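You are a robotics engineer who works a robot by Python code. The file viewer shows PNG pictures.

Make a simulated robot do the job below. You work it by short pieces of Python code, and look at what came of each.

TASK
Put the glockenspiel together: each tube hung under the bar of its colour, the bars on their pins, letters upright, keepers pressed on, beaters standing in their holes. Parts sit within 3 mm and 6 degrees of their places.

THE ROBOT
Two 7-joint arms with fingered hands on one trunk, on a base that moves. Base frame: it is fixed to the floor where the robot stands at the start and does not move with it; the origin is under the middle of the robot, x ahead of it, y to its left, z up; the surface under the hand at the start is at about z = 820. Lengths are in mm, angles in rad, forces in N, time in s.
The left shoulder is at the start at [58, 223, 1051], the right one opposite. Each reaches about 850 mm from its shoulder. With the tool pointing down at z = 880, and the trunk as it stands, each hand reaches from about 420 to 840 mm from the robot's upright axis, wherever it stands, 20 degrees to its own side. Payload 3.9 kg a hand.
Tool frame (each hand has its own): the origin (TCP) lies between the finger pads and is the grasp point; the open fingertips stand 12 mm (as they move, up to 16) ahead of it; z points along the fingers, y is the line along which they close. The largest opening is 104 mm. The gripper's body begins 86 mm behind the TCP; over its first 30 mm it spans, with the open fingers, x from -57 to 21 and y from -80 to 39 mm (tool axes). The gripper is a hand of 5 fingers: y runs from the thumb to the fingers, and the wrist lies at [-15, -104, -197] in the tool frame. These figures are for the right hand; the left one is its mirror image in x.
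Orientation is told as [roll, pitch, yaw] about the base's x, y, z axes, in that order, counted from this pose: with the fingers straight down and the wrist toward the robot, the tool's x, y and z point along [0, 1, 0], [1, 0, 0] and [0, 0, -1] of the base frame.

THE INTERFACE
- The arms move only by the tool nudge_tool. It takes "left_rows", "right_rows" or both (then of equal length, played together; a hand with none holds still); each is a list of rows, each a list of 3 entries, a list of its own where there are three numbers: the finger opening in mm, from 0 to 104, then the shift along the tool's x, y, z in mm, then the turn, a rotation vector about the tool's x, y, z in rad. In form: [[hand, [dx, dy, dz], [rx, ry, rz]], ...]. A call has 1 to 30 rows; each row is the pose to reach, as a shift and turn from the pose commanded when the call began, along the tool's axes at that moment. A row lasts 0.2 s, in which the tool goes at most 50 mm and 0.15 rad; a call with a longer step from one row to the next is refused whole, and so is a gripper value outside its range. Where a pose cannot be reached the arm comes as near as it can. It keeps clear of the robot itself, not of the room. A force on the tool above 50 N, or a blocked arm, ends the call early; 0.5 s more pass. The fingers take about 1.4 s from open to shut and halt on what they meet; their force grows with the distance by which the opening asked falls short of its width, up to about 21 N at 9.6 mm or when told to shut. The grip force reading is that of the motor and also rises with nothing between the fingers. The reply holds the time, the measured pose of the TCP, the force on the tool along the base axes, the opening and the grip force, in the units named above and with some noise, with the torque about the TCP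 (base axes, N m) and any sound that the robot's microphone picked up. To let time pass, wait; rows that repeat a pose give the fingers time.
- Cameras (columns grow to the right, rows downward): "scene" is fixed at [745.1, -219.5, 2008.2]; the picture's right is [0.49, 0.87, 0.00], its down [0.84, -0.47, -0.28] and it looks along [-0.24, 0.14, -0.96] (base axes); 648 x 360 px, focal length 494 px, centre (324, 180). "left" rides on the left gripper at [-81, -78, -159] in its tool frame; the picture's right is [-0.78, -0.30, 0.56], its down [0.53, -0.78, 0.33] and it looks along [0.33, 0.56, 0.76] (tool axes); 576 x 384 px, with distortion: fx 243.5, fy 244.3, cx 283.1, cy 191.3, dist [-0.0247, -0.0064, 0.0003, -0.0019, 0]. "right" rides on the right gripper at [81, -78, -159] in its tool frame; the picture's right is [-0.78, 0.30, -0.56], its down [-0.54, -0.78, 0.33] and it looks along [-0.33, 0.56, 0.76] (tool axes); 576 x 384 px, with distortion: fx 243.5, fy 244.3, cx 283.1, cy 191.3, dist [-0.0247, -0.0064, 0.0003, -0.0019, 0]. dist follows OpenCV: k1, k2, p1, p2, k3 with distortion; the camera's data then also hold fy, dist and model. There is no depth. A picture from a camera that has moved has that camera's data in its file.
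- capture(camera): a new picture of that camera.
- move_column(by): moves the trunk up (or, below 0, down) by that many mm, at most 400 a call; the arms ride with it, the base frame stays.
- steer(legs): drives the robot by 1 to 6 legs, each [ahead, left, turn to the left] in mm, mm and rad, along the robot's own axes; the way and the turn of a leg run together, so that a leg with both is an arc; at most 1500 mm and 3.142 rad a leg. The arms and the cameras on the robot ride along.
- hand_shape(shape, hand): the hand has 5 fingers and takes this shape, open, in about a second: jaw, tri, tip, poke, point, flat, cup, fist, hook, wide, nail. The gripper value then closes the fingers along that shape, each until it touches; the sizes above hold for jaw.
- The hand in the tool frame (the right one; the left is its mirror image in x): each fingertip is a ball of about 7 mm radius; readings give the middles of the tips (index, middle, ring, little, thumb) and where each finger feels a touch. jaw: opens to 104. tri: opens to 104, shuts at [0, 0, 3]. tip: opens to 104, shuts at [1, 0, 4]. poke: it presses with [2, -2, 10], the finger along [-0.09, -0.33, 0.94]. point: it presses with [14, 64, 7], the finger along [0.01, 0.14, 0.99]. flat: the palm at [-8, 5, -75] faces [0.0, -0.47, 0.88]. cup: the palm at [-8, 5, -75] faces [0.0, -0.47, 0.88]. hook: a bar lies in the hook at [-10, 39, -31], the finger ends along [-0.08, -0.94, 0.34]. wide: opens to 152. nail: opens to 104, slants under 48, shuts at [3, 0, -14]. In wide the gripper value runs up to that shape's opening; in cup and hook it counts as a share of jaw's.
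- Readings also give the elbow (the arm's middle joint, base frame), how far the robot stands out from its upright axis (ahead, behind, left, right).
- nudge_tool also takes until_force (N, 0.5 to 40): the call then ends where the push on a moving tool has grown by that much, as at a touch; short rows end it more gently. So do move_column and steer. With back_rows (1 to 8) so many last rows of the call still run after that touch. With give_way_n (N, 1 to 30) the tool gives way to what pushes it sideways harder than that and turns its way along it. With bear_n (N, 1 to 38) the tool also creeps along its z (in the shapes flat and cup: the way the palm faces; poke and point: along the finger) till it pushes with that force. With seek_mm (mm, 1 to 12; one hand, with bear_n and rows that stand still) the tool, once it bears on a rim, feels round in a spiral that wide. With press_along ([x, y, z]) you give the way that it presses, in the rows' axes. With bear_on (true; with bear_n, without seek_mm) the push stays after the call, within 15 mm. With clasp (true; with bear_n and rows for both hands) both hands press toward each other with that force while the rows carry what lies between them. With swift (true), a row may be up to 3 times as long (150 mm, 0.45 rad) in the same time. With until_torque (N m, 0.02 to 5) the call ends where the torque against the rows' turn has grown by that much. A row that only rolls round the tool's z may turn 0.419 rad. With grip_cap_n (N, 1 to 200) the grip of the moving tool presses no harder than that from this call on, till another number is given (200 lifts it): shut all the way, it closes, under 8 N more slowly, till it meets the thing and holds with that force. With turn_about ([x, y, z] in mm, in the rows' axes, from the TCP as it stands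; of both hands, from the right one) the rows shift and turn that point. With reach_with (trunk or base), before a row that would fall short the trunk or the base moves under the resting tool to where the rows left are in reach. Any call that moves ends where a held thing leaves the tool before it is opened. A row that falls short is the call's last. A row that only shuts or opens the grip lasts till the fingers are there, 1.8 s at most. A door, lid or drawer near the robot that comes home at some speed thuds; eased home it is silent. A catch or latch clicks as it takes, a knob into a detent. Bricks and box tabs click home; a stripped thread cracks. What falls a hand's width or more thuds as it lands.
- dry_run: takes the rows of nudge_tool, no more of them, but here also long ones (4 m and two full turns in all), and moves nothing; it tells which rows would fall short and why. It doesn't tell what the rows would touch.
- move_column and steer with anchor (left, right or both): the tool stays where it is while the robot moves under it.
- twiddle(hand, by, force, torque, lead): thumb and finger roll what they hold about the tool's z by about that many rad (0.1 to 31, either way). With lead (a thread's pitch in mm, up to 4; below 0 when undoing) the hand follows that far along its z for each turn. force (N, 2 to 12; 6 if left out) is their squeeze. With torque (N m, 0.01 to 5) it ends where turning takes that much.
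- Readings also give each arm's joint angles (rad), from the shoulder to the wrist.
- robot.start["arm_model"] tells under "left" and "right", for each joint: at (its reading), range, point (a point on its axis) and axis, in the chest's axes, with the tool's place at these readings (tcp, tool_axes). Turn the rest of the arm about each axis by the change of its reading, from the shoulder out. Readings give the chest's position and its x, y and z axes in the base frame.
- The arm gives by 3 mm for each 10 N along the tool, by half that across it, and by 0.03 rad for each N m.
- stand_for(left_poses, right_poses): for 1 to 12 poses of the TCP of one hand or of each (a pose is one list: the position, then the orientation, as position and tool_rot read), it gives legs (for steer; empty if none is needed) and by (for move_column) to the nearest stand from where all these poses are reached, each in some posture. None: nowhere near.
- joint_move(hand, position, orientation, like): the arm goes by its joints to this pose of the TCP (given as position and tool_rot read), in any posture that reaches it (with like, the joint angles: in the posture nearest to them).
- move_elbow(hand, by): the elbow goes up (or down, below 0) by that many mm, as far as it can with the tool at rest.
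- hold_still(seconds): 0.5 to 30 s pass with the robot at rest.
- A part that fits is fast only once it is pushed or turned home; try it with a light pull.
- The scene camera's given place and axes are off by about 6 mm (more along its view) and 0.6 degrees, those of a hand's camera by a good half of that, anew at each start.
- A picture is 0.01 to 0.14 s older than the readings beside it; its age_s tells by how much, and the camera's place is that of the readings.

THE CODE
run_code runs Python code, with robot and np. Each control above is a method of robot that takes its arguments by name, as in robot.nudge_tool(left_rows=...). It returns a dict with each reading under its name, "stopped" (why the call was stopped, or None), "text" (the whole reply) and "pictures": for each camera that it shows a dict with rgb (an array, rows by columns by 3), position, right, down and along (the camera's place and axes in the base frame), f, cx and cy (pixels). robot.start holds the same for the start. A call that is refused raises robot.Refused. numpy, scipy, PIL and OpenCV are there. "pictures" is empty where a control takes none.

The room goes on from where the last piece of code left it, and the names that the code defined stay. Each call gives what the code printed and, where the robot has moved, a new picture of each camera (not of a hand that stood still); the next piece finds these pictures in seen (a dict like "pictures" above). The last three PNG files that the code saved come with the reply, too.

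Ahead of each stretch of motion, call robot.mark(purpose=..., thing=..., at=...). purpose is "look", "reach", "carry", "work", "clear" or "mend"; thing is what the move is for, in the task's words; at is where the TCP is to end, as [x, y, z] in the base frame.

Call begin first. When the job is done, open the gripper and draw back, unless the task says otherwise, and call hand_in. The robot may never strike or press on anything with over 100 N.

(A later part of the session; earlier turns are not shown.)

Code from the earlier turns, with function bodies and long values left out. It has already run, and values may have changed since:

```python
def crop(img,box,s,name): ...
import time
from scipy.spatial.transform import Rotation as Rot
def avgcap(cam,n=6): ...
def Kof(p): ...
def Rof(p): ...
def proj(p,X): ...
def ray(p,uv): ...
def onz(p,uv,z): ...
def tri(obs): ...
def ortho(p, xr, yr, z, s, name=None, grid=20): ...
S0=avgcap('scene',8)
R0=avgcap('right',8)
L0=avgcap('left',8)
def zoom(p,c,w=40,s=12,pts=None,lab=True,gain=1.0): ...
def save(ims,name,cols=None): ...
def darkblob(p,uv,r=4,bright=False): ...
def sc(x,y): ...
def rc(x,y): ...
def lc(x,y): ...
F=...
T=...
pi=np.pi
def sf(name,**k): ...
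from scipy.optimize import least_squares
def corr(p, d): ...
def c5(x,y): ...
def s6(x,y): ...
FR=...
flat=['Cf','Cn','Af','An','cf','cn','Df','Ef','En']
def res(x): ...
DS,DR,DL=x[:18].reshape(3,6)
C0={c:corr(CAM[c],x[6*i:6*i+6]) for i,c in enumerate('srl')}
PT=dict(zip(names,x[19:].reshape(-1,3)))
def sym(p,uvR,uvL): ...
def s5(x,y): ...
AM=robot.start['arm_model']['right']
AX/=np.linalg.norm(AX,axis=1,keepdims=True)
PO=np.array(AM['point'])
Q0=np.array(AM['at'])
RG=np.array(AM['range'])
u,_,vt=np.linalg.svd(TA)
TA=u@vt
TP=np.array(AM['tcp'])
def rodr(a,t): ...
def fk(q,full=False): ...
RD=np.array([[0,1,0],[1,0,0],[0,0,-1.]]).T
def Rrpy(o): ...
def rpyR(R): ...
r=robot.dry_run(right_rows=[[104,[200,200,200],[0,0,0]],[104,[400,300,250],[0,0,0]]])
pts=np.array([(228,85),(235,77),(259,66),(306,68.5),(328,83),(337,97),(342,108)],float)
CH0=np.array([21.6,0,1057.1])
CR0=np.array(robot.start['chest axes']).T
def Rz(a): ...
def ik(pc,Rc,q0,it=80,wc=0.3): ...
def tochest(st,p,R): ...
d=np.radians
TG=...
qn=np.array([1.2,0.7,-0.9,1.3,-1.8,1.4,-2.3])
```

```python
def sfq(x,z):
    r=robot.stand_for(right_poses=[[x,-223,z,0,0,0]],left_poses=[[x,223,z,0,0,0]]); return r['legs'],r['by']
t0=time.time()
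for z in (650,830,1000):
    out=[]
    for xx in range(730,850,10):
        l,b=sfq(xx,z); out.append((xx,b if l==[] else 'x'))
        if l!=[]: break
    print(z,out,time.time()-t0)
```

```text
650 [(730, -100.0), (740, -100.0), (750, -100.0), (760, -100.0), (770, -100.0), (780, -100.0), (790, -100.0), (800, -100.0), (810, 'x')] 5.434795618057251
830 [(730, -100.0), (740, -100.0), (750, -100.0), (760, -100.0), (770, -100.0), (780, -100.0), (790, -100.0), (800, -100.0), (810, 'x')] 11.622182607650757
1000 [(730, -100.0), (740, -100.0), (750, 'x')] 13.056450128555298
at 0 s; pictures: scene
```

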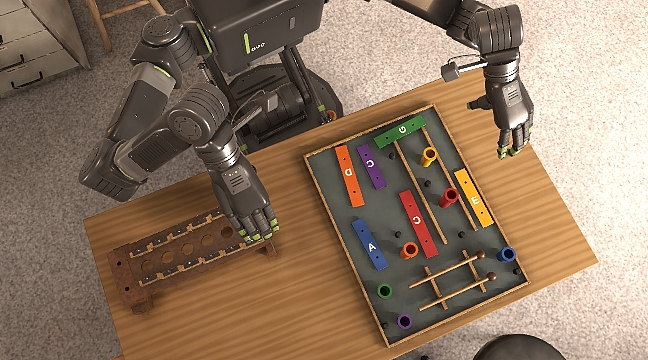

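```python
def chest_of(st):
    by=st[3] if len(st)>3 else 0
    Rb=Rz(st[2]); c=np.array([st[0],st[1],0])+Rb@(CH0+np.array([-by*1.0,0,by*1.0])); Rc=Rb@Rot.from_euler('y',0.17-by*0.0025).as_matrix()
    return c,Rc
def flip(q):
    q=np.array(q,float); w=lambda a:(a+pi)%(2*pi)-pi
    q[4]=w(q[4]+pi);q[5]=-q[5];q[6]=w(q[6]+pi);return q
print(np.round(fk(flip(Q0))[0]-TP,1))
TG={'tR':([633,182,904],[0,0,d(10)]),'tY':([521,199,890],[0,0,d(10)]),'tB':([812,233,869],[0,0,d(10)]),'tP':([823,-54,864],[0,0,0]),
'h1':([463,-263,1000],[0,0,d(-20)]),'h6':([442,-498,970],[0,0,d(-50)]),
'C-':([647,100,830],[0,0,d(-98)]),'D-':([461,11,830],[0,0,d(-105)]),'c-':([467,75,830],[0,0,d(-96)]),
'E+':([760,235,830],[0,0,d(80)]),'A+':([633,-29,830],[0,0,d(89)]),'G180':([423,183,838],[0,0,pi]),'G':([423,183,838],[0,0,0]),
'b1-':([463,-263,950],[0,0,d(-95)]),'b1+':([463,-263,950],[0,0,d(85)]),'b4+':([451,-404,950],[0,0,d(85)]),'b6-':([442,-498,950],[0,0,d(-95)]),
'k6':([858,243,832],[0,d(-20),d(5)]),'k4':([468,134,832],[0,0,d(10)]),'kf1':([510,-267,950],[0,0,d(-20)]),'kn1':([416,-259,950],[0,0,d(-20)]),'bt':([832,120,842],[0,0,d(-5)])}
def study(st,TG):
    c,Rc=chest_of(st); print(np.round(st,2),'sh',(c+Rc@PO[1]).round())
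    for k,(p,o) in TG.items():
        pc=Rc.T@(np.array(p)-c); Rt=Rc.T@Rrpy(o); w=pc+Rt@np.array([-15,-104.4,-197.3]); line='  %-5s %d'%(k,np.linalg.norm(w-PO[1]))
        for q0 in (qn,flip(qn)):
            q,e,er=ik(pc,Rt,q0); mg=np.minimum(q-RG[:,0],RG[:,1]-q)
            el=c+Rc@fk(q,True)[2][3]
            line+=' | '+('FAIL' if e>2 or er>.02 else '%s mg%.2f el%s'%(q.round(1),mg.min(),el.round().astype(int)))
        print(line)
for st in [(8,100,d(20),-50),(10,150,d(10),-60),(5,60,d(25),-40)]: study(st,TG)
```

```text
[-0.1  0.1  0. ]
[  8.   100.     0.35 -50.  ] sh [185. -73. 997.]
  tR    425 | [ 2.2  0.6 -1.7  1.8 -1.9  1.4 -1.8] mg0.56 el[ 491 -151 1087] | [ 2.1  0.6 -1.6  1.8  1.2 -1.5  1.3] mg0.49 el[ 497 -150 1066]
  tY    347 | [ 2.3  0.6 -1.7  2.1 -1.9  1.5 -1.4] mg0.41 el[ 486 -129 1116] | [ 2.2  0.6 -1.7  2.1  1.3 -1.6  1.7] mg0.41 el[ 491 -128 1103]
  tB    597 | [ 2.   0.2 -1.7  0.8 -1.8  1.1 -2.3] mg0.65 el[ 505  -21 1047] | [ 1.9  0.2 -1.3  0.8  0.9 -1.3  0.7] mg0.63 el[ 508  -16 1003]
  tP    537 | [ 2.   0.9 -1.6  1.2 -1.9  1.2 -2.4] mg0.58 el[ 468 -236 1030] | [ 1.8  0.9 -1.2  1.2  1.  -1.3  0.6] mg0.70 el[ 473 -230  986]
  h1    314 | [ 1.5  2.2 -0.6  2.2 -1.4  1.5 -2.3] mg0.29 el[ 115 -381 1085] | [ 1.5  2.2 -0.6  2.2  1.7 -1.5  0.9] mg0.29 el[ 117 -382 1083]
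  h6    432 | [ 1.5  2.4 -1.   1.8 -1.7  1.4 -2.4] mg0.21 el[  78 -372 1081] | [ 1.6  2.3 -1.   1.8  1.4 -1.5  0.7] mg0.27 el[  87 -381 1052]
  C-    539 | [ 2.2  0.3 -2.1  1.2 -1.3  1.9 -0.3] mg0.10 el[ 496  -47 1100] | [ 2.2  0.3 -2.2  1.2  1.9 -1.9  2.8] mg0.11 el[ 495  -46 1102]
  D-    345 | [ 2.4  0.7 -2.1  2.1 -1.1  1.9  0.3] mg0.14 el[ 473 -174 1117] | FAIL
  c-    377 | [ 2.4  0.5 -2.1  2.  -1.1  1.8  0.2] mg0.19 el[ 481 -102 1136] | FAIL
  E+    606 | FAIL | [ 1.7  0.3 -1.   0.7  1.5 -1.3 -0.7] mg0.65 el[510 -36 967]
  A+    465 | FAIL | [ 1.4  1.2 -0.9  1.6  1.9 -1.4 -0.8] mg0.61 el[ 410 -307  950]
  G180  438 | FAIL | [ 1.8  0.5 -1.4  1.7  2.2 -1.7 -1.5] mg0.34 el[ 512 -102  995]
  G     277 | [ 2.4  0.3 -1.9  2.4 -1.8  1.6 -0.8] mg0.15 el[ 476  -65 1148] | [ 2.3  0.4 -1.8  2.4  1.4 -1.7  2.3] mg0.15 el[ 483  -67 1134]
  b1-   322 | FAIL | FAIL
  b1+   436 | FAIL | [ 1.6  2.  -0.9  1.7  2.4 -1.7 -1.2] mg0.30 el[ 187 -398 1039]
  b4+   535 | FAIL | [ 1.3  2.  -0.9  1.2  2.4 -1.9 -1.6] mg0.09 el[ 187 -392 1073]
  b6-   433 | [ 1.   2.4 -0.9  1.8 -1.7  1.5 -1.5] mg0.20 el[ 137 -347 1170] | [ 1.1  2.3 -0.9  1.8  1.4 -1.5  1.6] mg0.24 el[ 135 -356 1154]
  k6    584 | [ 2.   0.2 -1.9  0.9 -2.3  0.9 -1.8] mg0.60 el[ 508  -22 1025] | [ 1.7  0.2 -1.1  0.9  0.4 -1.1  1. ] mg0.63 el[504 -18 940]
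  k4    254 | [ 2.2  0.7 -1.8  2.4 -2.   1.6 -1.2] mg0.07 el[ 485 -173 1085] | [ 2.2  0.7 -1.7  2.4  1.1 -1.6  1.9] mg0.07 el[ 489 -174 1070]
  kf1   318 | [ 1.4  2.2 -0.7  2.2 -1.6  1.3 -2.2] mg0.30 el[ 142 -383 1094] | [ 1.4  2.1 -0.8  2.2  1.5 -1.4  0.9] mg0.30 el[ 147 -388 1081]
  kn1   257 | [ 1.8  2.3 -0.8  2.4 -1.5  1.5 -2.3] mg0.08 el[  72 -379 1030] | [ 1.8  2.3 -0.8  2.4  1.6 -1.5  0.9] mg0.08 el[  73 -380 1028]
  bt    574 | [ 2.   0.5 -1.7  1.  -1.9  1.2 -2.1] mg0.81 el[ 510  -98 1038] | [ 1.8  0.5 -1.3  1.   0.9 -1.4  0.9] mg0.65 el[513 -94 988]
[ 10.   150.     0.17 -60.  ] sh [164. -49. 986.]
  tR    434 | [ 2.2  0.5 -1.6  1.8 -1.9  1.4 -1.9] mg0.61 el[ 462 -145 1083] | [ 2.1  0.5 -1.5  1.8  1.2 -1.5  1.2] mg0.53 el[ 469 -144 1060]
  tY    350 | [ 2.3  0.5 -1.7  2.1 -1.8  1.5 -1.5] mg0.42 el[ 457 -134 1108] | [ 2.3  0.5 -1.6  2.1  1.3 -1.5  1.6] mg0.42 el[ 462 -134 1095]
  tB    607 | [ 2.1  0.1 -1.7  0.7 -1.8  1.1 -2.5] mg0.48 el[ 484    2 1039] | [ 1.9  0.1 -1.3  0.7  1.  -1.3  0.6] mg0.46 el[ 487    7 1003]
  tP    559 | [ 2.1  0.7 -1.6  1.1 -1.8  1.1 -2.5] mg0.46 el[ 450 -205 1029] | [ 1.8  0.7 -1.2  1.1  1.1 -1.3  0.5] mg0.72 el[ 457 -198  980]
  h1    346 | [ 1.3  2.1 -0.4  2.1 -1.4  1.4 -2.4] mg0.40 el[  95 -350 1097] | [ 1.3  2.1 -0.4  2.1  1.7 -1.4  0.8] mg0.40 el[  96 -351 1095]
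  h6    464 | [ 1.2  2.2 -0.8  1.6 -1.6  1.2 -2.5] mg0.38 el[  79 -344 1103] | [ 1.4  2.1 -0.8  1.6  1.5 -1.3  0.7] mg0.44 el[  84 -354 1076]
  C-    547 | [ 2.3  0.2 -2.1  1.2 -1.3  1.9 -0.4] mg0.11 el[ 473  -34 1095] | [ 2.3  0.2 -2.1  1.2  1.8 -1.9  2.7] mg0.11 el[ 473  -34 1095]
  D-    353 | [ 2.4  0.6 -2.1  2.1 -1.1  1.9  0.2] mg0.15 el[ 436 -169 1125] | FAIL
  c-    379 | [ 2.4  0.4 -2.   2.  -1.1  1.8  0.1] mg0.20 el[ 449 -100 1140] | FAIL
  E+    620 | FAIL | [ 1.8  0.1 -1.   0.5  1.5 -1.4 -0.9] mg0.47 el[489  -3 976]
  A+    491 | FAIL | [ 1.6  1.  -1.1  1.5  1.9 -1.5 -0.9] mg0.55 el[ 394 -281  947]
  G180  442 | [ 2.1  0.4 -1.7  1.7 -0.7  1.6  1.5] mg0.43 el[ 482 -101 1049] | FAIL
  G     271 | [ 2.4  0.3 -1.8  2.4 -1.8  1.6 -0.9] mg0.13 el[ 453  -84 1138] | [ 2.4  0.3 -1.7  2.4  1.3 -1.6  2.2] mg0.13 el[ 459  -85 1125]
  b1-   351 | FAIL | FAIL
  b1+   469 | FAIL | [ 1.2  1.8 -0.5  1.6  2.4 -1.7 -1.2] mg0.26 el[ 185 -372 1042]
  b4+   568 | FAIL | [ 0.7  1.9 -0.3  1.   2.4 -2.  -1.7] mg0.03 el[ 202 -364 1072]
  b6-   466 | [ 0.7  2.3 -0.7  1.6 -1.6  1.4 -1.6] mg0.31 el[ 143 -319 1171] | [ 0.8  2.2 -0.6  1.6  1.5 -1.5  1.6] mg0.36 el[ 140 -329 1155]
  k6    591 | [ 2.   0.1 -1.9  0.8 -2.2  0.9 -1.9] mg0.50 el[ 488   -6 1017] | [ 1.7  0.1 -1.2  0.8  0.5 -1.   0.9] mg0.49 el[486  -3 942]
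  k4    256 | [ 2.2  0.7 -1.7  2.4 -2.   1.5 -1.3] mg0.08 el[ 448 -188 1074] | [ 2.2  0.7 -1.7  2.4  1.1 -1.6  1.8] mg0.08 el[ 452 -189 1061]
  kf1   351 | [ 1.1  2.1 -0.5  2.1 -1.6  1.2 -2.3] mg0.42 el[ 127 -353 1104] | [ 1.1  2.  -0.5  2.1  1.6 -1.3  0.8] mg0.42 el[ 132 -359 1089]
  kn1   289 | [ 1.6  2.2 -0.7  2.3 -1.5  1.4 -2.4] mg0.19 el[  48 -349 1051] | [ 1.6  2.2 -0.7  2.3  1.7 -1.4  0.8] mg0.19 el[  49 -350 1049]
  bt    588 | [ 2.   0.3 -1.7  0.9 -1.9  1.2 -2.2] mg0.71 el[ 488  -73 1031] | [ 1.9  0.3 -1.3  0.9  0.9 -1.3  0.8] mg0.68 el[492 -69 983]
[  5.    60.     0.44 -40.  ] sh [ 188. -101. 1007.]
  tR    436 | [ 2.2  0.6 -1.7  1.7 -1.9  1.4 -1.7] mg0.56 el[ 500 -152 1094] | [ 2.1  0.6 -1.6  1.7  1.1 -1.5  1.4] mg0.49 el[ 506 -151 1071]
  tY    363 | [ 2.3  0.5 -1.8  2.  -1.9  1.5 -1.4] mg0.47 el[ 494 -126 1123] | [ 2.2  0.6 -1.7  2.   1.2 -1.6  1.7] mg0.42 el[ 499 -126 1108]
  tB    607 | [ 2.   0.2 -1.7  0.7 -1.8  1.1 -2.4] mg0.64 el[ 503  -19 1050] | [ 1.8  0.2 -1.2  0.7  0.9 -1.3  0.7] mg0.63 el[ 504  -13 1010]
  tP    534 | [ 2.   1.  -1.6  1.3 -2.   1.2 -2.4] mg0.65 el[ 478 -252 1036] | [ 1.7  1.  -1.2  1.3  1.  -1.3  0.7] mg0.70 el[ 482 -246  993]
  h1    292 | [ 1.5  2.3 -0.6  2.3 -1.5  1.5 -2.2] mg0.20 el[ 132 -413 1094] | [ 1.5  2.3 -0.6  2.3  1.7 -1.5  1. ] mg0.20 el[ 134 -413 1092]
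  h6    404 | [ 1.6  2.4 -1.   1.9 -1.8  1.4 -2.3] mg0.14 el[  77 -403 1071] | [ 1.7  2.4 -1.   1.9  1.3 -1.5  0.8] mg0.18 el[  87 -411 1045]
  C-    552 | [ 2.2  0.3 -2.1  1.1 -1.3  1.9 -0.3] mg0.09 el[ 499  -50 1097] | [ 2.2  0.3 -2.1  1.1  1.9 -1.9  2.8] mg0.09 el[ 499  -49 1099]
  D-    359 | [ 2.3  0.7 -2.1  2.1 -1.1  1.8  0.4] mg0.16 el[ 488 -173 1119] | FAIL
  c-    393 | [ 2.3  0.5 -2.1  1.9 -1.1  1.8  0.3] mg0.20 el[ 490 -101 1136] | FAIL
  E+    614 | FAIL | [ 1.7  0.3 -0.9  0.6  1.4 -1.3 -0.8] mg0.56 el[508 -36 977]
  A+    459 | FAIL | [ 1.3  1.2 -0.8  1.6  1.9 -1.4 -0.8] mg0.65 el[ 422 -325  955]
  G180  453 | FAIL | [ 1.8  0.5 -1.4  1.7  2.2 -1.7 -1.5] mg0.35 el[ 516 -102  997]
  G     300 | [ 2.3  0.3 -1.9  2.3 -1.8  1.6 -0.8] mg0.23 el[ 479  -61 1153] | [ 2.3  0.3 -1.9  2.3  1.3 -1.7  2.3] mg0.23 el[ 487  -63 1136]
  b1-   308 | FAIL | FAIL
  b1+   412 | FAIL | [ 1.7  2.1 -1.   1.8  2.3 -1.7 -1.1] mg0.36 el[ 193 -428 1036]
  b4+   508 | FAIL | [ 1.5  2.1 -1.1  1.4  2.4 -1.9 -1.5] mg0.15 el[ 177 -423 1070]
  b6-   407 | [ 1.1  2.4 -1.   1.9 -1.7  1.5 -1.4] mg0.14 el[ 135 -378 1175] | [ 1.2  2.4 -1.   1.9  1.4 -1.6  1.7] mg0.17 el[ 133 -386 1161]
  k6    596 | [ 1.9  0.2 -1.9  0.8 -2.3  0.9 -1.8] mg0.61 el[ 505  -19 1027] | [ 1.6  0.2 -1.1  0.8  0.4 -1.1  1. ] mg0.63 el[500 -17 950]
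  k4    271 | [ 2.2  0.7 -1.8  2.4 -2.   1.6 -1.2] mg0.13 el[ 498 -165 1095] | [ 2.1  0.7 -1.8  2.4  1.1 -1.6  2. ] mg0.13 el[ 502 -167 1077]
  kf1   297 | [ 1.4  2.2 -0.8  2.3 -1.6  1.3 -2.1] mg0.22 el[ 159 -414 1102] | [ 1.4  2.2 -0.8  2.3  1.5 -1.4  1. ] mg0.22 el[ 164 -417 1091]
  kn1   232 | FAIL | [ 1.8  2.4 -0.8  2.5  1.6 -1.6  1. ] mg0.00 el[  92 -413 1037]
  bt    581 | [ 2.   0.5 -1.7  0.9 -2.   1.2 -2.1] mg0.82 el[ 514 -102 1043] | [ 1.8  0.5 -1.3  0.9  0.8 -1.4  1. ] mg0.65 el[516 -99 993]
at 0 s; pictures: none, as the robot has not moved
```

```python
ST=dict(robot.start)
def upd(r,show=True):
    global ST
    ST={**ST,**{k:v for k,v in r.items() if k!='pictures'}}
    if show:
        print('t',r.get('clock'),'stop',r.get('stopped'),'| p',r.get('right_position'),'o',np.round(np.degrees(r.get('right_tool_rot',[0,0,0])),1),'F',r.get('right_force'),'w',r.get('right_grip_width'),r.get('right_grip_force'),'| q',r.get('right_joint angles'),'el',r.get('right_elbow'))
        known=('left_','right_','clock','trunk','robot x','stands','chest','stopped','text','pictures')
        for k in r:
            if not k.startswith(known): print('   ',k,':',r[k])
    return r
robot.mark(purpose='reach',thing='red tube',at=[633,182,904])
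r=upd(robot.steer(legs=[[22,169,0.21]])); print(r['text'])
r=upd(robot.move_column(by=-60)); print(r['text'])
```

```text
t 1.9 stop None | p [535.6, 68.3, 1144.3] o [-0.1  0.2 12.3] F [-0.9, -0.4, 0.2] w 104.0 0.1 | q [1.976, 0.709, -0.881, 1.716, -1.841, 2.009, -2.302] el [393.5, -178.3, 1124.2]
clock: 1.9
left_position: [510.4, 541.4, 1094.1]
left_tool_rot: [-0.002, 0.004, 0.214]
left_force: [-0.3, 0.3, -0.9]
left_moment: [-0.04, -0.01, -0.02]
left_grip_width: 103.6
left_grip_force: 0.1
left_shape: jaw
left_fingertips: [[-5.5, 57.3, 3.1], [11.0, 58.9, 4.3], [27.1, 59.8, 0.0], [43.4, 56.7, -19.2], [-0.3, -58.2, 2.3]]
left_joint angles: [1.672, 0.574, -0.579, 1.552, 0.908, -2.014, 0.522]
left_elbow: [253.1, 624.4, 1048.7]
right_position: [535.6, 68.3, 1144.3]
right_tool_rot: [-0.002, 0.003, 0.215]
right_force: [-0.9, -0.4, 0.2]
right_moment: [-0.04, 0.02, -0.02]
right_grip_width: 104.0
right_grip_force: 0.1
right_shape: jaw
right_fingertips: [[6.2, 57.9, 2.8], [-11.2, 58.5, 4.2], [-28.5, 59.0, -0.5], [-42.5, 56.8, -18.2], [0.0, -59.1, 2.2]]
right_joint angles: [1.976, 0.709, -0.881, 1.716, -1.841, 2.009, -2.302]
right_elbow: [393.5, -178.3, 1124.2]
trunk travel left (down, up): [-175.0, 216.0]
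robot x, y, heading: [3.6, 172.3, 0.22]
stands out: [650.0, 423.0, 472.0, 504.0]
chest position: [23.3, 177.1, 1056.8]
chest axes: [[0.9631, 0.2092, -0.1691], [-0.2124, 0.9772, -0.001], [0.165, 0.0369, 0.9856]]
t 3.2 stop None | p [534.6, 65.6, 1085.5] o [ 0.1  0.2 12.1] F [-0.2, -0.1, -0.7] w 104.0 0.1 | q [2.155, 0.754, -0.923, 1.777, -1.738, 2.019, -2.234] el [407.8, -186.5, 1071.3]
clock: 3.2
left_position: [509.5, 540.3, 1036.1]
left_tool_rot: [-0.001, 0.002, 0.214]
left_force: [-0.8, -0.6, -0.4]
left_moment: [0.0, -0.01, -0.02]
left_grip_width: 103.6
left_grip_force: 0.2
left_shape: jaw
left_fingertips: [[-5.5, 57.3, 3.1], [11.0, 58.9, 4.3], [27.1, 59.8, 0.0], [43.4, 56.7, -19.2], [-0.3, -58.2, 2.3]]
left_joint angles: [1.836, 0.66, -0.66, 1.641, 1.049, -2.021, 0.621]
left_elbow: [259.2, 651.0, 996.5]
right_position: [534.6, 65.6, 1085.5]
right_tool_rot: [0.001, 0.003, 0.211]
right_force: [-0.2, -0.1, -0.7]
right_moment: [0.04, -0.01, 0.0]
right_grip_width: 104.0
right_grip_force: 0.1
right_shape: jaw
right_fingertips: [[6.2, 57.9, 2.8], [-11.2, 58.5, 4.2], [-28.5, 59.0, -0.5], [-42.5, 56.8, -18.2], [0.0, -59.1, 2.2]]
right_joint angles: [2.155, 0.754, -0.923, 1.777, -1.738, 2.019, -2.234]
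right_elbow: [407.8, -186.5, 1071.3]
trunk travel left (down, up): [-115.0, 276.0]
robot x, y, heading: [3.6, 172.2, 0.218]
stands out: [649.0, 442.0, 495.0, 515.0]
chest position: [51.9, 182.9, 990.9]
chest axes: [[0.9417, 0.2043, -0.2672], [-0.212, 0.9773, 0.0], [0.2612, 0.0567, 0.9636]]
at 3 s; pictures: scene, right, left
```

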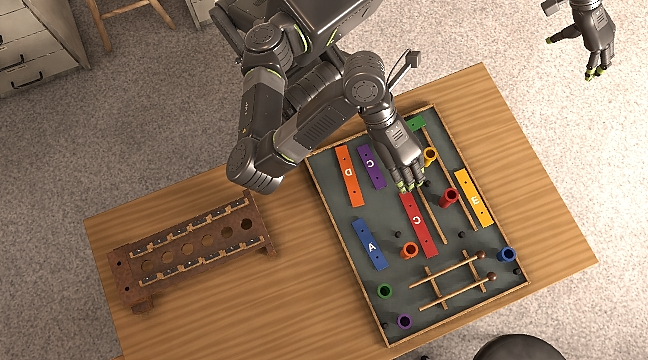

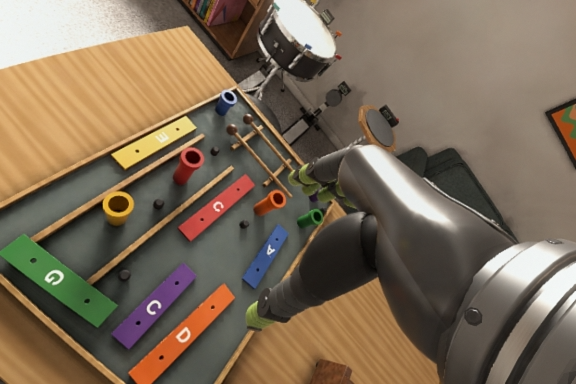

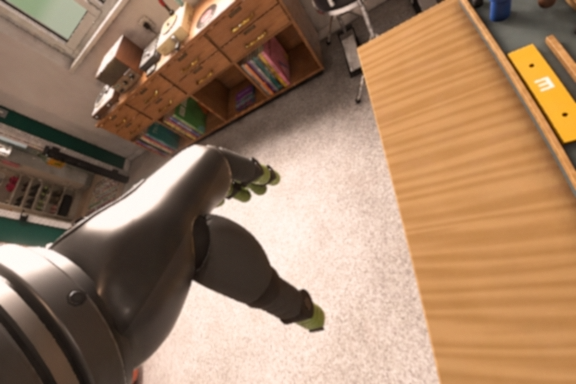

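```python
S1=avgcap('scene',8); R1=avgcap('right',6)
print(R1['position'],seen['right']['position'])
VIEWS={'S0':('s',S0),'R0':('r',R0),'L0':('l',L0),'R1':('r',R1)}
OBS=[]
for k,dd in {**F,**T,**FR}.items():
    for c,uv in dd.items(): OBS.append(({'s':'S0','r':'R0','l':'L0'}[c],k,np.array(uv),.2 if k in F else .4))
DC={'s':DS.copy(),'r':DR.copy(),'l':DL.copy()}; DV={}
def cam(v):
    if isinstance(v,str):
        t,p=VIEWS[v]; return corr(p,DC[t]+DV.get(v,0))
    return corr(v,DC['s'] if v['f']>400 else DC['r'])
PT['Dn']=onz(cam('S0'),F['Dn']['s'],831.5)[0]
c1=cam('R1')
for k in F:
    uv=proj(c1,PT[k])[0]; u2=darkblob(R1,uv,4.5 if uv[1]>250 else 3.5); print(k,uv.round(1),(u2-uv).round(1)); OBS.append(('R1',k,u2,.2))
ortho(cam(S1),(370,550),(-600,-210),915,4.2,'a.png',20)
crop(R1['rgb'],(0,80,340,384),4,'b.png')
```

```text
[ 440.6  127.4 1243.2] [ 440.6  127.4 1243.2]
Cf [238. 189.] [-0.3  0. ]
Cn [201.7 219. ] [-0.1  0.1]
Af [276.8 238.7] [-0.4  0.3]
An [257.8 269. ] [-0.4  0.4]
cf [176.4 282.4] [-0.1  0.3]
cn [137.8 322.1] [-0.1  0.5]
Df [212.4 306.6] [-0.2  0.2]
Dn [160.8 356.7] [0.1 0.3]
Ef [177.3 128.7] [-0.2  0.1]
En [137.1 150.6] [-0.3  0.1]
Gl [ 33.4 259.8] [-0.6 -0.1]
Gr [ 87. 300.] [-0.3  0.5]
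at 3 s; pictures: a.png, b.png
```

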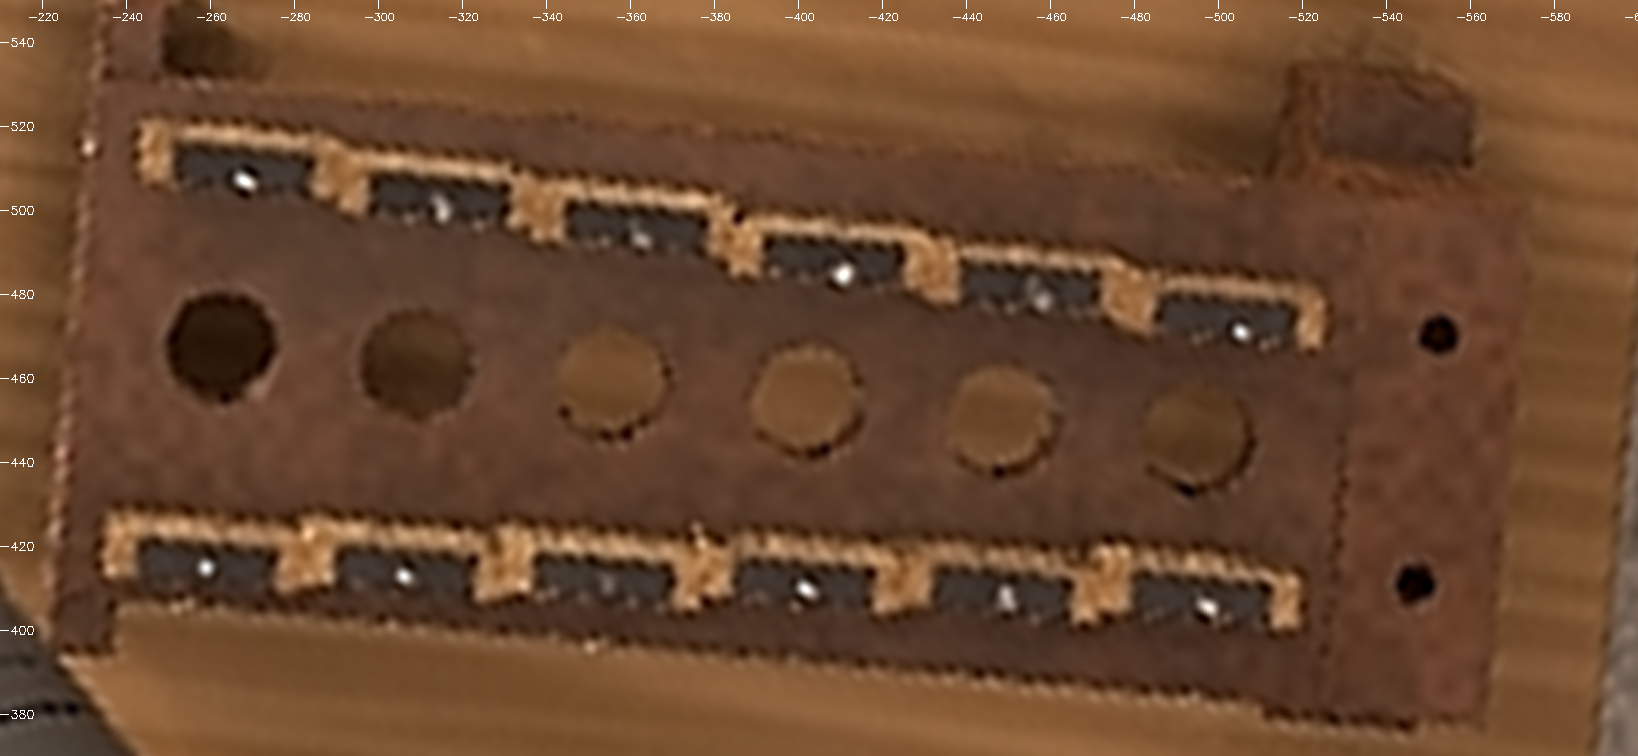

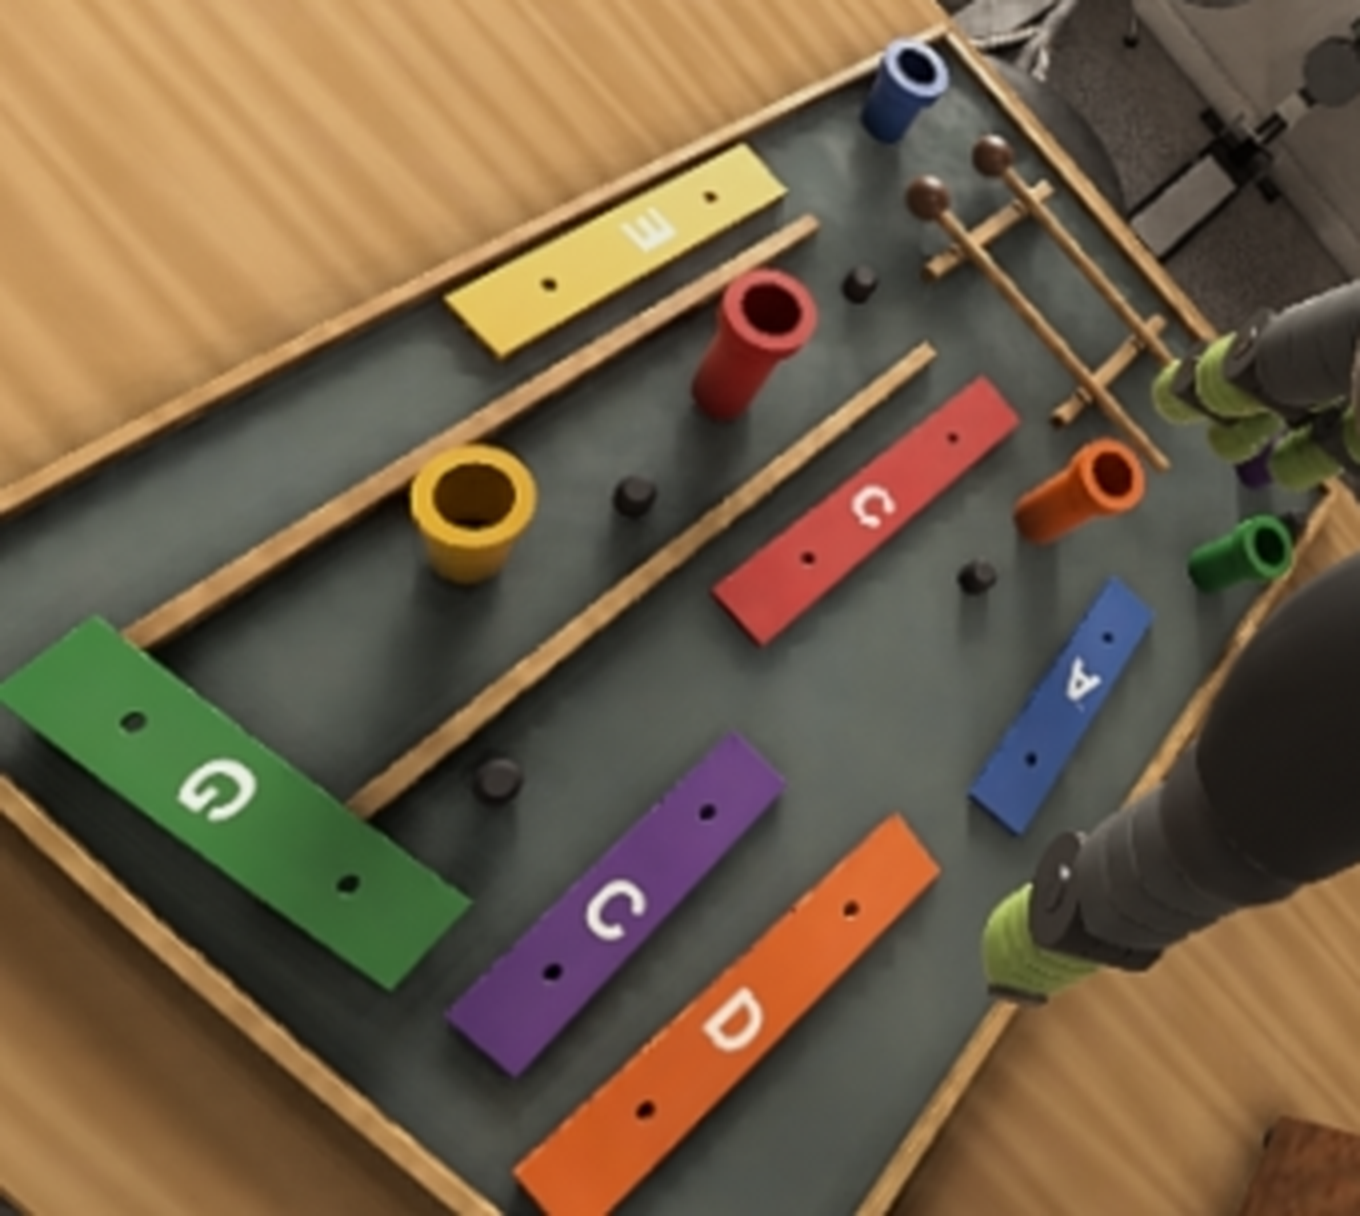

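```python
from scipy.ndimage import map_coordinates, gaussian_filter1d
from scipy.sparse import lil_matrix
def lin(p): 
    return p['rgb'].astype(float)
def edges(p,P3,N3,w=2.5,sign=0,ch=None,minc=6):
    # P3 points, N3 outward 3d normals; returns uv of edge, 2d normal, ok
    uv=proj(p,P3); T3=np.cross(N3,[0,0,1.]) if N3.shape==P3.shape else None
    t=proj(p,P3+.1*T3)-uv; t/=np.linalg.norm(t,axis=1,keepdims=True)+1e-12
    n=np.c_[t[:,1],-t[:,0]]; sg=np.sign(((proj(p,P3+.1*N3)-uv)*n).sum(1)); n*=sg[:,None]
    return edges2(p,uv,n,w,sign,ch,minc)
def edges2(p,uv,n,w=2.5,sign=0,ch=None,minc=6):
    ss=np.arange(-w-1,w+1.01,.125); im=lin(p)
    X=uv[:,None,:]+ss[None,:,None]*n[:,None,:]
    prof=np.stack([map_coordinates(im[...,c],[X[...,1],X[...,0]],order=3,mode='nearest') for c in range(3)],-1)
    g=gaussian_filter1d(prof,3,axis=1,order=1)*8
    m=np.linalg.norm(g,axis=2) if sign==0 else sign*(g@np.array(ch if ch is not None else [.577,.577,.577]))
    m=m.copy(); m[:,:8]=-1; m[:,-8:]=-1
    k=m.argmax(1); a=np.arange(len(k)); ok=(k>8)&(k<len(ss)-9)&(m[a,k]>minc)&(uv[:,0]>1)&(uv[:,1]>1)&(uv[:,0]<im.shape[1]-2)&(uv[:,1]<im.shape[0]-2)
    den=m[a,k-1]-2*m[a,k]+m[a,np.minimum(k+1,len(ss)-1)]; off=np.where(ok,.5*(m[a,k-1]-m[a,np.minimum(k+1,len(ss)-1)])/np.where(den==0,1,den),0)
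    return uv+(ss[k]+off*.125)[:,None]*n,n,ok
def circ(c,r,n=48,ang=None):
    a=np.linspace(0,2*pi,n,endpoint=False) if ang is None else np.array(ang); N=np.c_[np.cos(a),np.sin(a),0*a]; return np.array(c)+r*N,N
def fitcirc(cams,c,r,free='xyzr',w=2,sign=0,ang=None,ch=None,its=3):
    x=np.r_[c,r].astype(float); idx=['xyzr'.index(k) for k in free]
    for it in range(its):
        P3,N=circ(x[:3],x[3],ang=ang); E=[edges(p,P3,N,w if it==0 else min(w,1.5),sign,ch) for p in cams]
        def f(y):
            z=x.copy();z[idx]=y; P,_=circ(z[:3],z[3],ang=ang)
            return np.concatenate([((proj(p,P)-e)*n).sum(1)[ok] for p,(e,n,ok) in zip(cams,E)])
        s=least_squares(f,x[idx],loss='soft_l1',f_scale=.15); x[idx]=s.x
    return x,np.sqrt(np.mean(s.fun**2)),len(s.fun)
CON=[]
def bundle(verbose=True):
    global DC,DV
    cnt={}
    for v,k,uv,sg in OBS: cnt[k]=cnt.get(k,0)+1
    nm=[k for k in cnt if cnt[k]>1]; vs=[v for v in VIEWS if VIEWS[v][0]!='s']
    for k in nm:
        if k not in PT: PT[k]=tri([(cam(v),uv) for v,kk,uv,sg in OBS if kk==k])[0]
    byv={v:[(nm.index(k),uv,sg) for vv,k,uv,sg in OBS if vv==v and k in nm] for v in VIEWS}
    byv={v:(np.array([a for a,_,_ in l]),np.array([b for _,b,_ in l]),np.array([c for _,_,c in l])) for v,l in byv.items() if l}
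    n0=18+6*len(vs)
    def un(x): return {c:x[6*i:6*i+6] for i,c in enumerate('srl')},{v:x[18+6*i:24+6*i] for i,v in enumerate(vs)},x[n0:].reshape(-1,3)
    def f(x):
        dc,dv,X=un(x); out=[]
        for v,(ix,uv,sg) in byv.items():
            t,p=VIEWS[v]; out.append(((proj(corr(p,dc[t]+dv.get(v,0)),X[ix])-uv)/sg[:,None]).ravel())
        out.append(dc['s']/np.array([5,5,8,.01,.01,.01]))
        for c in 'rl': out.append(dc[c]/np.array([3,3,3,.006,.006,.006]))
        for v in vs: out.append(dv[v]/np.array([SV[0]]*3+[SV[1]]*3))
        for grp in CON:
            z=np.array([X[nm.index(k),2] for k in grp if k in nm])
            if len(z)>1: out.append((z-z.mean())/.15)
        return np.concatenate(out)
    x0=np.r_[DC['s'],DC['r'],DC['l'],np.concatenate([DV.get(v,np.zeros(6)) for v in vs]),np.concatenate([PT[k] for k in nm])]
    s=least_squares(f,x0,x_scale='jac',loss='soft_l1',f_scale=1.5,max_nfev=15)
    DC,DV,X=un(s.x)
    for k,Xk in zip(nm,X): PT[k]=Xk.copy()
    if verbose:
        cov=np.linalg.inv(s.jac.T@s.jac); sd=np.sqrt(np.diag(cov))
        print('cost',round(s.cost,1),'n',len(s.fun),len(x0))
        for i,c in enumerate('srl'): print(c,DC[c][:3].round(2),(DC[c][3:]*1e3).round(1),'sd',sd[6*i:6*i+3].round(1),(sd[6*i+3:6*i+6]*1e3).round(1))
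        for v in vs[-6:]: print(v,DV[v][:3].round(2),(DV[v][3:]*1e3).round(1))
SV=(.3,.0006)
CON.append(flat+['Dn']); CON.append(['h%d'%i for i in range(1,7)]+['bf','bn'])
bundle()
print({k:PT[k].round(1).tolist() for k in PT})
for k,vs in dict(tR=['S0','R1','L0'],tY=['S0','R1','L0'],tO=['S0','R1','L0','R0'],tG=['S0','L0','R0'],tP=['S0','L0','R0'],tB=['S0','R1','L0']).items():
    x,e,n=fitcirc([cam(v) for v in vs],PT[k],10.5,sign=1); print(k,x.round(1),round(e,2),n,end=' ')
    x2,e,n=fitcirc([cam(v) for v in vs if v[0]=='R'],x[:3],16.5,free='r'); print(x2[3].round(1),round(e,2))
```

```text
cost 14.0 n 225 129
s [-1.12 -1.49 -4.65] [  4.9   1.1 -10.9] sd [3.6 3.6 3.5] [3.  3.  2.5]
r [-0.15  0.92 -0.78] [ 0.9 -0.1  7.5] sd [2.1 2.1 2.1] [2.6 2.4 2. ]
l [ 0.22 -0.7   1.41] [-3.9  0.2 -4.8] sd [2.1 2.2 2.2] [2.8 3.3 2.6]
R0 [-0.03  0.01 -0.02] [-0.  -0.2  0.1]
L0 [ 0.   -0.01  0.01] [-0.  0. -0.]
R1 [ 0.03 -0.    0.01] [ 0.   0.2 -0.1]
{'Cf': [693.4, 93.1, 831.9], 'Cn': [600.2, 106.1, 832.0], 'Af': [669.7, -29.9, 832.0], 'An': [597.1, -28.8, 832.0], 'cf': [500.2, 70.8, 832.0], 'cn': [433.9, 77.4, 832.0], 'Df': [503.7, 3.0, 832.0], 'Ef': [699.9, 249.9, 832.0], 'En': [616.2, 257.9, 832.0], 'Gl': [423.6, 221.4, 841.7], 'Gr': [422.3, 144.4, 840.8], 'tO': [695.0, 34.3, 900.3], 'tG': [746.2, -61.1, 880.8], 'tP': [823.3, -54.4, 868.9], 'tR': [632.9, 182.0, 909.1], 'tY': [521.2, 199.0, 894.1], 'tB': [811.9, 232.7, 873.7], 'b1': [783.5, 185.6, 843.1], 'b2': [837.5, 179.5, 843.7], 'e1': [765.3, -2.6, 842.4], 'e2': [820.3, -8.2, 842.8], 'k1': [647.0, 42.1, 832.7], 'k2': [721.2, 176.3, 834.0], 'k3': [572.9, 172.8, 834.9], 'k4': [468.4, 133.5, 833.1], 'h2': [459.4, -310.8, 902.9], 'h4': [451.2, -405.2, 902.9], 'h5': [446.6, -452.1, 902.9], 'h6': [442.7, -498.9, 902.9], 'bf': [467.7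, -557.5, 902.9], 'Dn': [417.2, 23.7, 832.0]}
tR [633.6 182.  908.7  10.6] 0.27 144 16.7 0.35
tY [521.7 199.6 891.2  10.8] 0.24 144 16.7 0.27
tO [695.4  34.6 899.1  10.7] 0.16 192 16.8 0.2
tG [745.8 -61.3 881.   10.6] 0.18 144 16.6 0.14
tP [824.4 -54.4 867.1  10.5] 0.23 144 16.4 0.2
tB [812.1 232.3 874.8  10.3] 0.3 144 16.8 0.29
at 3 s; pictures: none, as the robot has not moved
```

```python
from scipy.spatial.transform import Slerp
from scipy.interpolate import CubicSpline
CMD={'p':None,'R':None,'w':104}
def meas(): return np.array(ST['right_position'],float),Rrpy(ST['right_tool_rot'])
def camtool(p):
    # tool pose from the right camera's given pose (nominal mount)
    Rt=Rof(p).T@MR; return p['position']-Rt@MP,Rt
def toolnow():
    return camtool(robot.capture(camera='right')['pictures']['right'])
MP=np.array([81,-78,-159.]); MR=np.array([[-0.78,0.30,-0.56],[-0.54,-0.78,0.33],[-0.33,0.56,0.76]])
MR=np.mean([Rof(R0)@Rrpy([0,.001,0]),Rof(R1)@Rrpy([-.001,.003,.213])],0); u,_,vt=np.linalg.svd(MR); MR=u@vt
def Ro(yaw,pitch=0,roll=0): return Rrpy(np.radians([roll,pitch,yaw]))
def path(p0,R0_,w0,wps,vmax=42,wmax=.13,rad=40):
    # wps: list of (p,R,w); corners are rounded; eased at both ends
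    P=[np.array(p0,float)]+[np.array(a[0],float) for a in wps]; Rs=[R0_]+[a[1] for a in wps]; W=[w0]+[a[2] for a in wps]
    L=[max(np.linalg.norm(P[i+1]-P[i])/vmax,np.linalg.norm(Rot.from_matrix(Rs[i].T@Rs[i+1]).as_rotvec())/wmax,1e-3) for i in range(len(wps))]
    S=np.r_[0,np.cumsum(L)]; sl=Slerp(S,Rot.from_matrix(np.array(Rs))); P=np.array(P)
    tot=S[-1]; n=int(np.ceil(tot+(1.5 if tot>1.5 else tot))); n=max(n,1)
    v=np.ones(n)
    if n>=4: v[0]=.55;v[-1]=.3;v[-2]=.7
    elif n>=2: v[-1]=.6
    s=np.cumsum(v)/v.sum()*tot; out=[]
    for si in s:
        h=min(rad/vmax,si,tot-si); ss=np.clip(si+np.linspace(-h,h,9),0,tot)
        p=np.array([np.interp(ss,S,P[:,k]).mean() for k in range(3)])
        out.append((p,sl(min(si,tot)).as_matrix(),float(np.interp(si,S,W))))
    return out
def torows(p0,R0_,pp): return [[round(float(w),1),(R0_.T@(p-p0)).round(2).tolist(),Rot.from_matrix(R0_.T@R).as_rotvec().round(4).tolist()] for p,R,w in pp]
def base():
    if CMD['p'] is None: CMD['p'],CMD['R']=toolnow()
    return CMD['p'],CMD['R']
def dry(wps,**k):
    p0,R0_=base(); pp=path(p0,R0_,CMD['w'],wps,**k)
    if len(pp)>30: pp=[pp[int(i)] for i in np.linspace(0,len(pp)-1,30).round()]
    t=robot.dry_run(right_rows=torows(p0,R0_,pp))['text']; return t.split('\nright fingertips')[0]
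def go(wps,vmax=42,wmax=.13,rad=40,check=True,hold=0,show=True,**kw):
    p0,R0_=base(); pp=path(p0,R0_,CMD['w'],wps,vmax,wmax,rad); pp+=[pp[-1]]*hold
    if check:
        t=dry(wps,vmax=vmax,wmax=wmax,rad=rad)
        if 'fall short' in t: print('DRY:',t); raise RuntimeError('would fall short')
    while pp:
        n=len(pp) if len(pp)<=30 else min(30,len(pp)//2+1); ch,pp=pp[:n],pp[n:]
        p0,R0_=base(); r=upd(robot.nudge_tool(right_rows=torows(p0,R0_,ch),**kw),show)
        CMD['p'],CMD['R'],CMD['w']=ch[-1]
        if r['stopped'] or any(k in kw for k in ('bear_n','give_way_n')):
            CMD['p']=None
            if r['stopped']: break
    return r
def grip(w,**kw):
    r=upd(robot.nudge_tool(right_rows=[[w,[0,0,0],[0,0,0]]],**kw)); CMD['w']=w
    if 'bear_n' in kw or r['stopped']: CMD['p']=None
    print('   tips',r['right_fingertips']); return r
def where():
    p,R=toolnow(); print('tool',p.round(1),np.degrees(rpyR(R)).round(2),'| cmd',None if CMD['p'] is None else (CMD['p'].round(1),np.degrees(rpyR(CMD['R'])).round(2))); return p,R
where(); print(camtool(R0)[0],MR.round(3))
Rt=Ro(20)
print(dry([([633.5,182,950],Rt,60),([633.5,182,910],Rt,60),([633.5,182,1010],Rt,60),([463,-263,1010],Ro(-40),60),([463,-263,915],Ro(-40),60)]))
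r=upd(robot.hand_shape(shape='tri',hand='right')); print(r['right_fingertips'])
r=go([([625,174,990],Rt,64),([633.5,182,945],Rt,58)]); print(r['right_fingertips']); where()
```

```text
tool [ 533.3   64.7 1083.8] [ 0.07  0.22 12.16] | cmd None
[ 496.13929156 -218.40560471 1142.97535577] [[-0.776  0.297 -0.556]
 [-0.535 -0.777  0.333]
 [-0.333  0.556  0.762]]
right hand would fall short: row 20, 21, 22 (row 20: joint 1, 6 at its end (1 is at the shoulder); short by 27.0 mm and 0.07 rad; another posture of the arm reaches the last pose; with reach_with the robot looks for a place from which the rows are in reach)
t 4.1 stop None | p [535.9, 65.9, 1084.7] o [ 0.1  0.3 12.1] F [0.8, 0.4, 0.2] w 102.1 0.1 | q [2.154, 0.754, -0.925, 1.775, -1.74, 2.018, -2.236] el [407.4, -186.4, 1069.3]
[[8.6, 58.3, 3.1], [-9.4, 59.4, 4.3], [-24.7, -7.5, -50.3], [-36.4, -9.2, -55.9], [-0.4, -60.1, 1.8]]
t 6.8 stop None | p [636.5, 180.7, 945.0] o [ 0.1  0.1 20. ] F [-0.2, -1.1, -0.3] w 59.1 0.1 | q [1.998, 0.597, -1.29, 1.614, -1.916, 1.515, -2.29] el [441.1, -132.4, 1034.1]
    right joints allow a turn about the tool's z of : [1.92, -0.524]
[[8.6, 36.3, 4.5], [-8.9, 35.8, 3.8], [-24.9, -7.1, -55.2], [-35.4, -8.0, -62.3], [-0.3, -36.9, 2.9]]
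tool [636.2 180.8 945.5] [ 0.16 -0.09 19.88] | cmd (array([633.5, 182. , 945. ]), array([ 0.,  0., 20.]))
at 7 s; pictures: scene, right
```

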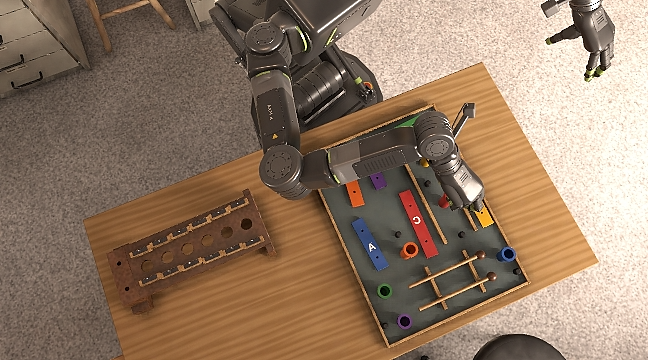

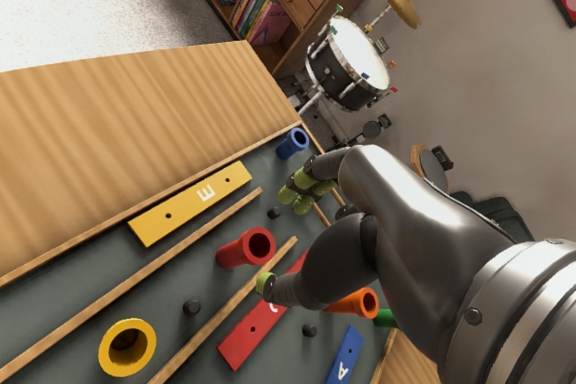

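```python
def addview(name,keys,n=4,r=None,maxd=3.0,p=None):
    p=p or avgcap('right',n); VIEWS[name]=('r',p); p['tcp']=meas(); c=cam(name); out=[]
    OBS[:]=[o for o in OBS if o[0]!=name]
    for k in keys:
        uv=proj(c,PT[k])[0]
        if not(6<uv[0]<570 and 6<uv[1]<378): continue
        dist=np.linalg.norm(PT[k]-c['position']); u2=darkblob(p,uv,r or max(3.5,243*3.2/dist+2.2))
        out.append((k,(u2-uv).round(1).tolist()))
        if np.linalg.norm(u2-uv)<maxd: OBS.append((name,k,u2,.2))
    print(out); return p
R2=addview('R2',['Ef','En','Cn','An'])
print(camtool(R2)[0],camtool(seen['right'])[0])
for k in ['tR','tY','tO','tB']:
    z={'tR':909,'tY':891.5,'tO':899.5,'tB':874.5}[k]
    x,e,n=fitcirc([cam('R2')],np.r_[PT[k][:2],z],10.6,free='xyr',sign=1,w=3); print(k,x.round(1),round(e,2),n)
def tipsw(r=None,p=None):
    t=np.array((r or ST)['right_fingertips']); P,R=camtool(p); return P+t@R.T
save([zoom(R2,(280,240),75,7,pts=proj(cam('R2'),np.r_[tipsw(p=R2),[camtool(R2)[0]]]))],'a.png')
```

```text
[('Ef', [2.2, -0.5]), ('En', [2.5, -0.4]), ('Cn', [2.8, 0.0])]
[636.18805753 180.76789466 945.49799353] [636.18805753 180.76789466 945.49799353]
tR [636.1 179.7 909.   11.1] 0.1 48
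tY [522.9 197.2 891.5  11.2] 0.57 43
tO [698.4  30.4 899.5  11.1] 0.12 43
tB [817.1 230.8 874.5  10.9] 0.08 48
at 7 s; pictures: a.png
```

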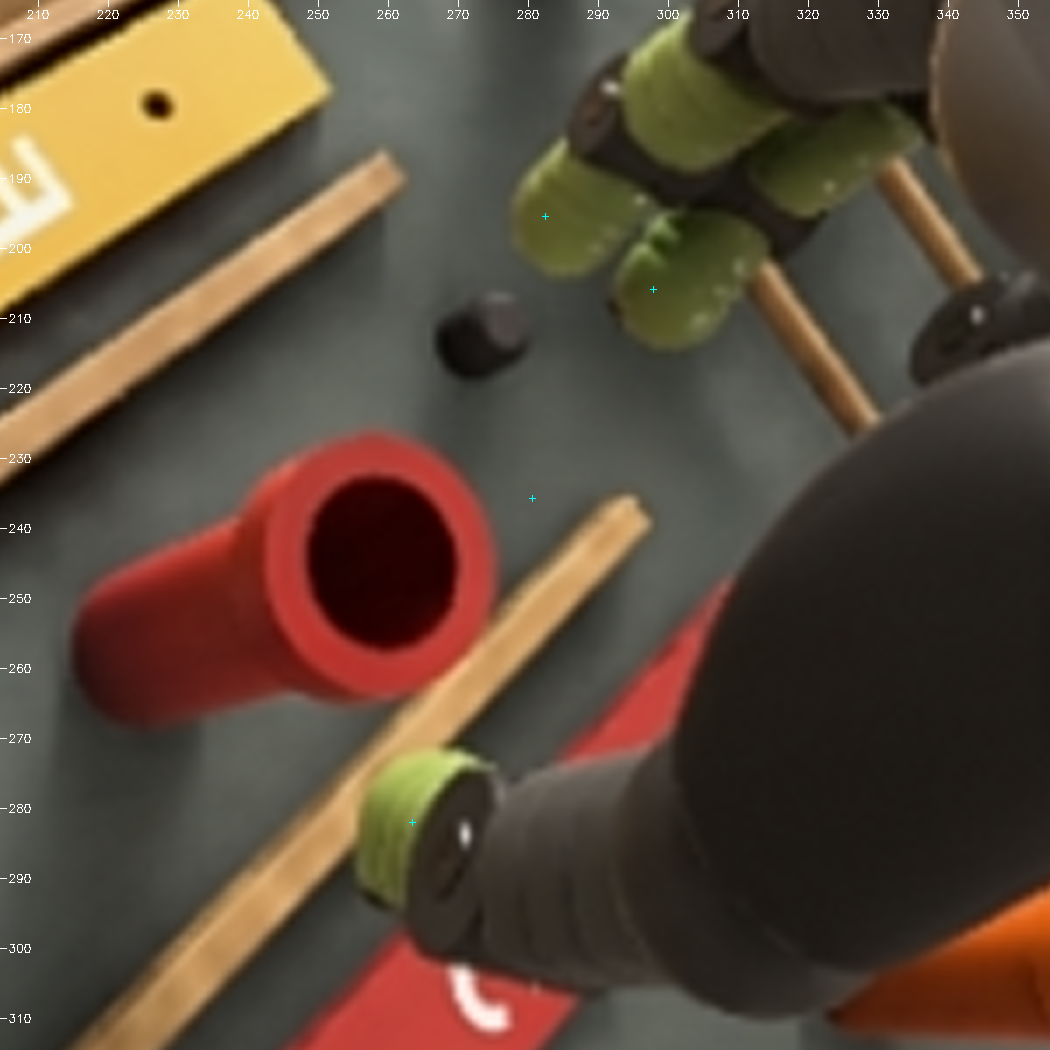

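```python
def fkw(r):
    q=np.array(r['right_joint angles']); p,R=fk(q); Rc=np.array(r['chest axes']).T
    return np.array(r['chest position'])+Rc@p,Rc@R
for i in range(4):
    r=robot.hold_still(seconds=.5); p=robot.capture(camera='right')['pictures']['right']; P,R=camtool(p); f,Rf=fkw(r)
    print(r['right_position'],r['right_tool_rot'],'cam',P.round(1),rpyR(R).round(4),'fk',f.round(1),rpyR(Rf).round(4),r['robot x, y, heading'],r['chest position'],darkblob(p,(227,180),4.5).round(2))
upd(r)
```

```text
[636.4, 181.8, 946.6] [0.003, 0.001, 0.349] cam [635.2 181.4 944.4] [ 0.0019 -0.0012  0.3469] fk [634.  181.7 946.5] [ 0.0031 -0.0029  0.3472] [3.6, 172.2, 0.218] [51.7, 182.4, 991.5] [227.08 179.82]
[636.3, 181.8, 946.5] [0.001, 0.001, 0.349] cam [635.2 181.5 944.4] [ 0.0019 -0.0012  0.3471] fk [634.  181.7 946.5] [ 0.0031 -0.0029  0.3472] [3.6, 172.2, 0.218] [51.7, 182.4, 991.5] [227.18 179.86]
[636.3, 181.8, 946.5] [0.001, 0.001, 0.349] cam [635.2 181.5 944.3] [ 0.0019 -0.0011  0.3471] fk [634.  181.7 946.5] [ 0.0031 -0.0029  0.3472] [3.6, 172.2, 0.218] [51.7, 182.4, 991.5] [227.17 179.89]
[636.3, 181.8, 946.5] [0.003, 0.001, 0.349] cam [635.2 181.4 944.3] [ 0.0019 -0.0011  0.3471] fk [633.9 181.7 946.5] [ 0.0031 -0.0029  0.3472] [3.6, 172.2, 0.218] [51.6, 182.4, 991.5] [227.13 179.89]
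t 8.8 stop None | p [636.3, 181.8, 946.5] o [ 0.2  0.1 20. ] F [-1.5, 0.1, 0.5] w 59.1 0.1 | q [2.0, 0.595, -1.29, 1.613, -1.916, 1.515, -2.288] el [438.0, -133.9, 1036.5]
at 9 s; pictures: scene
```

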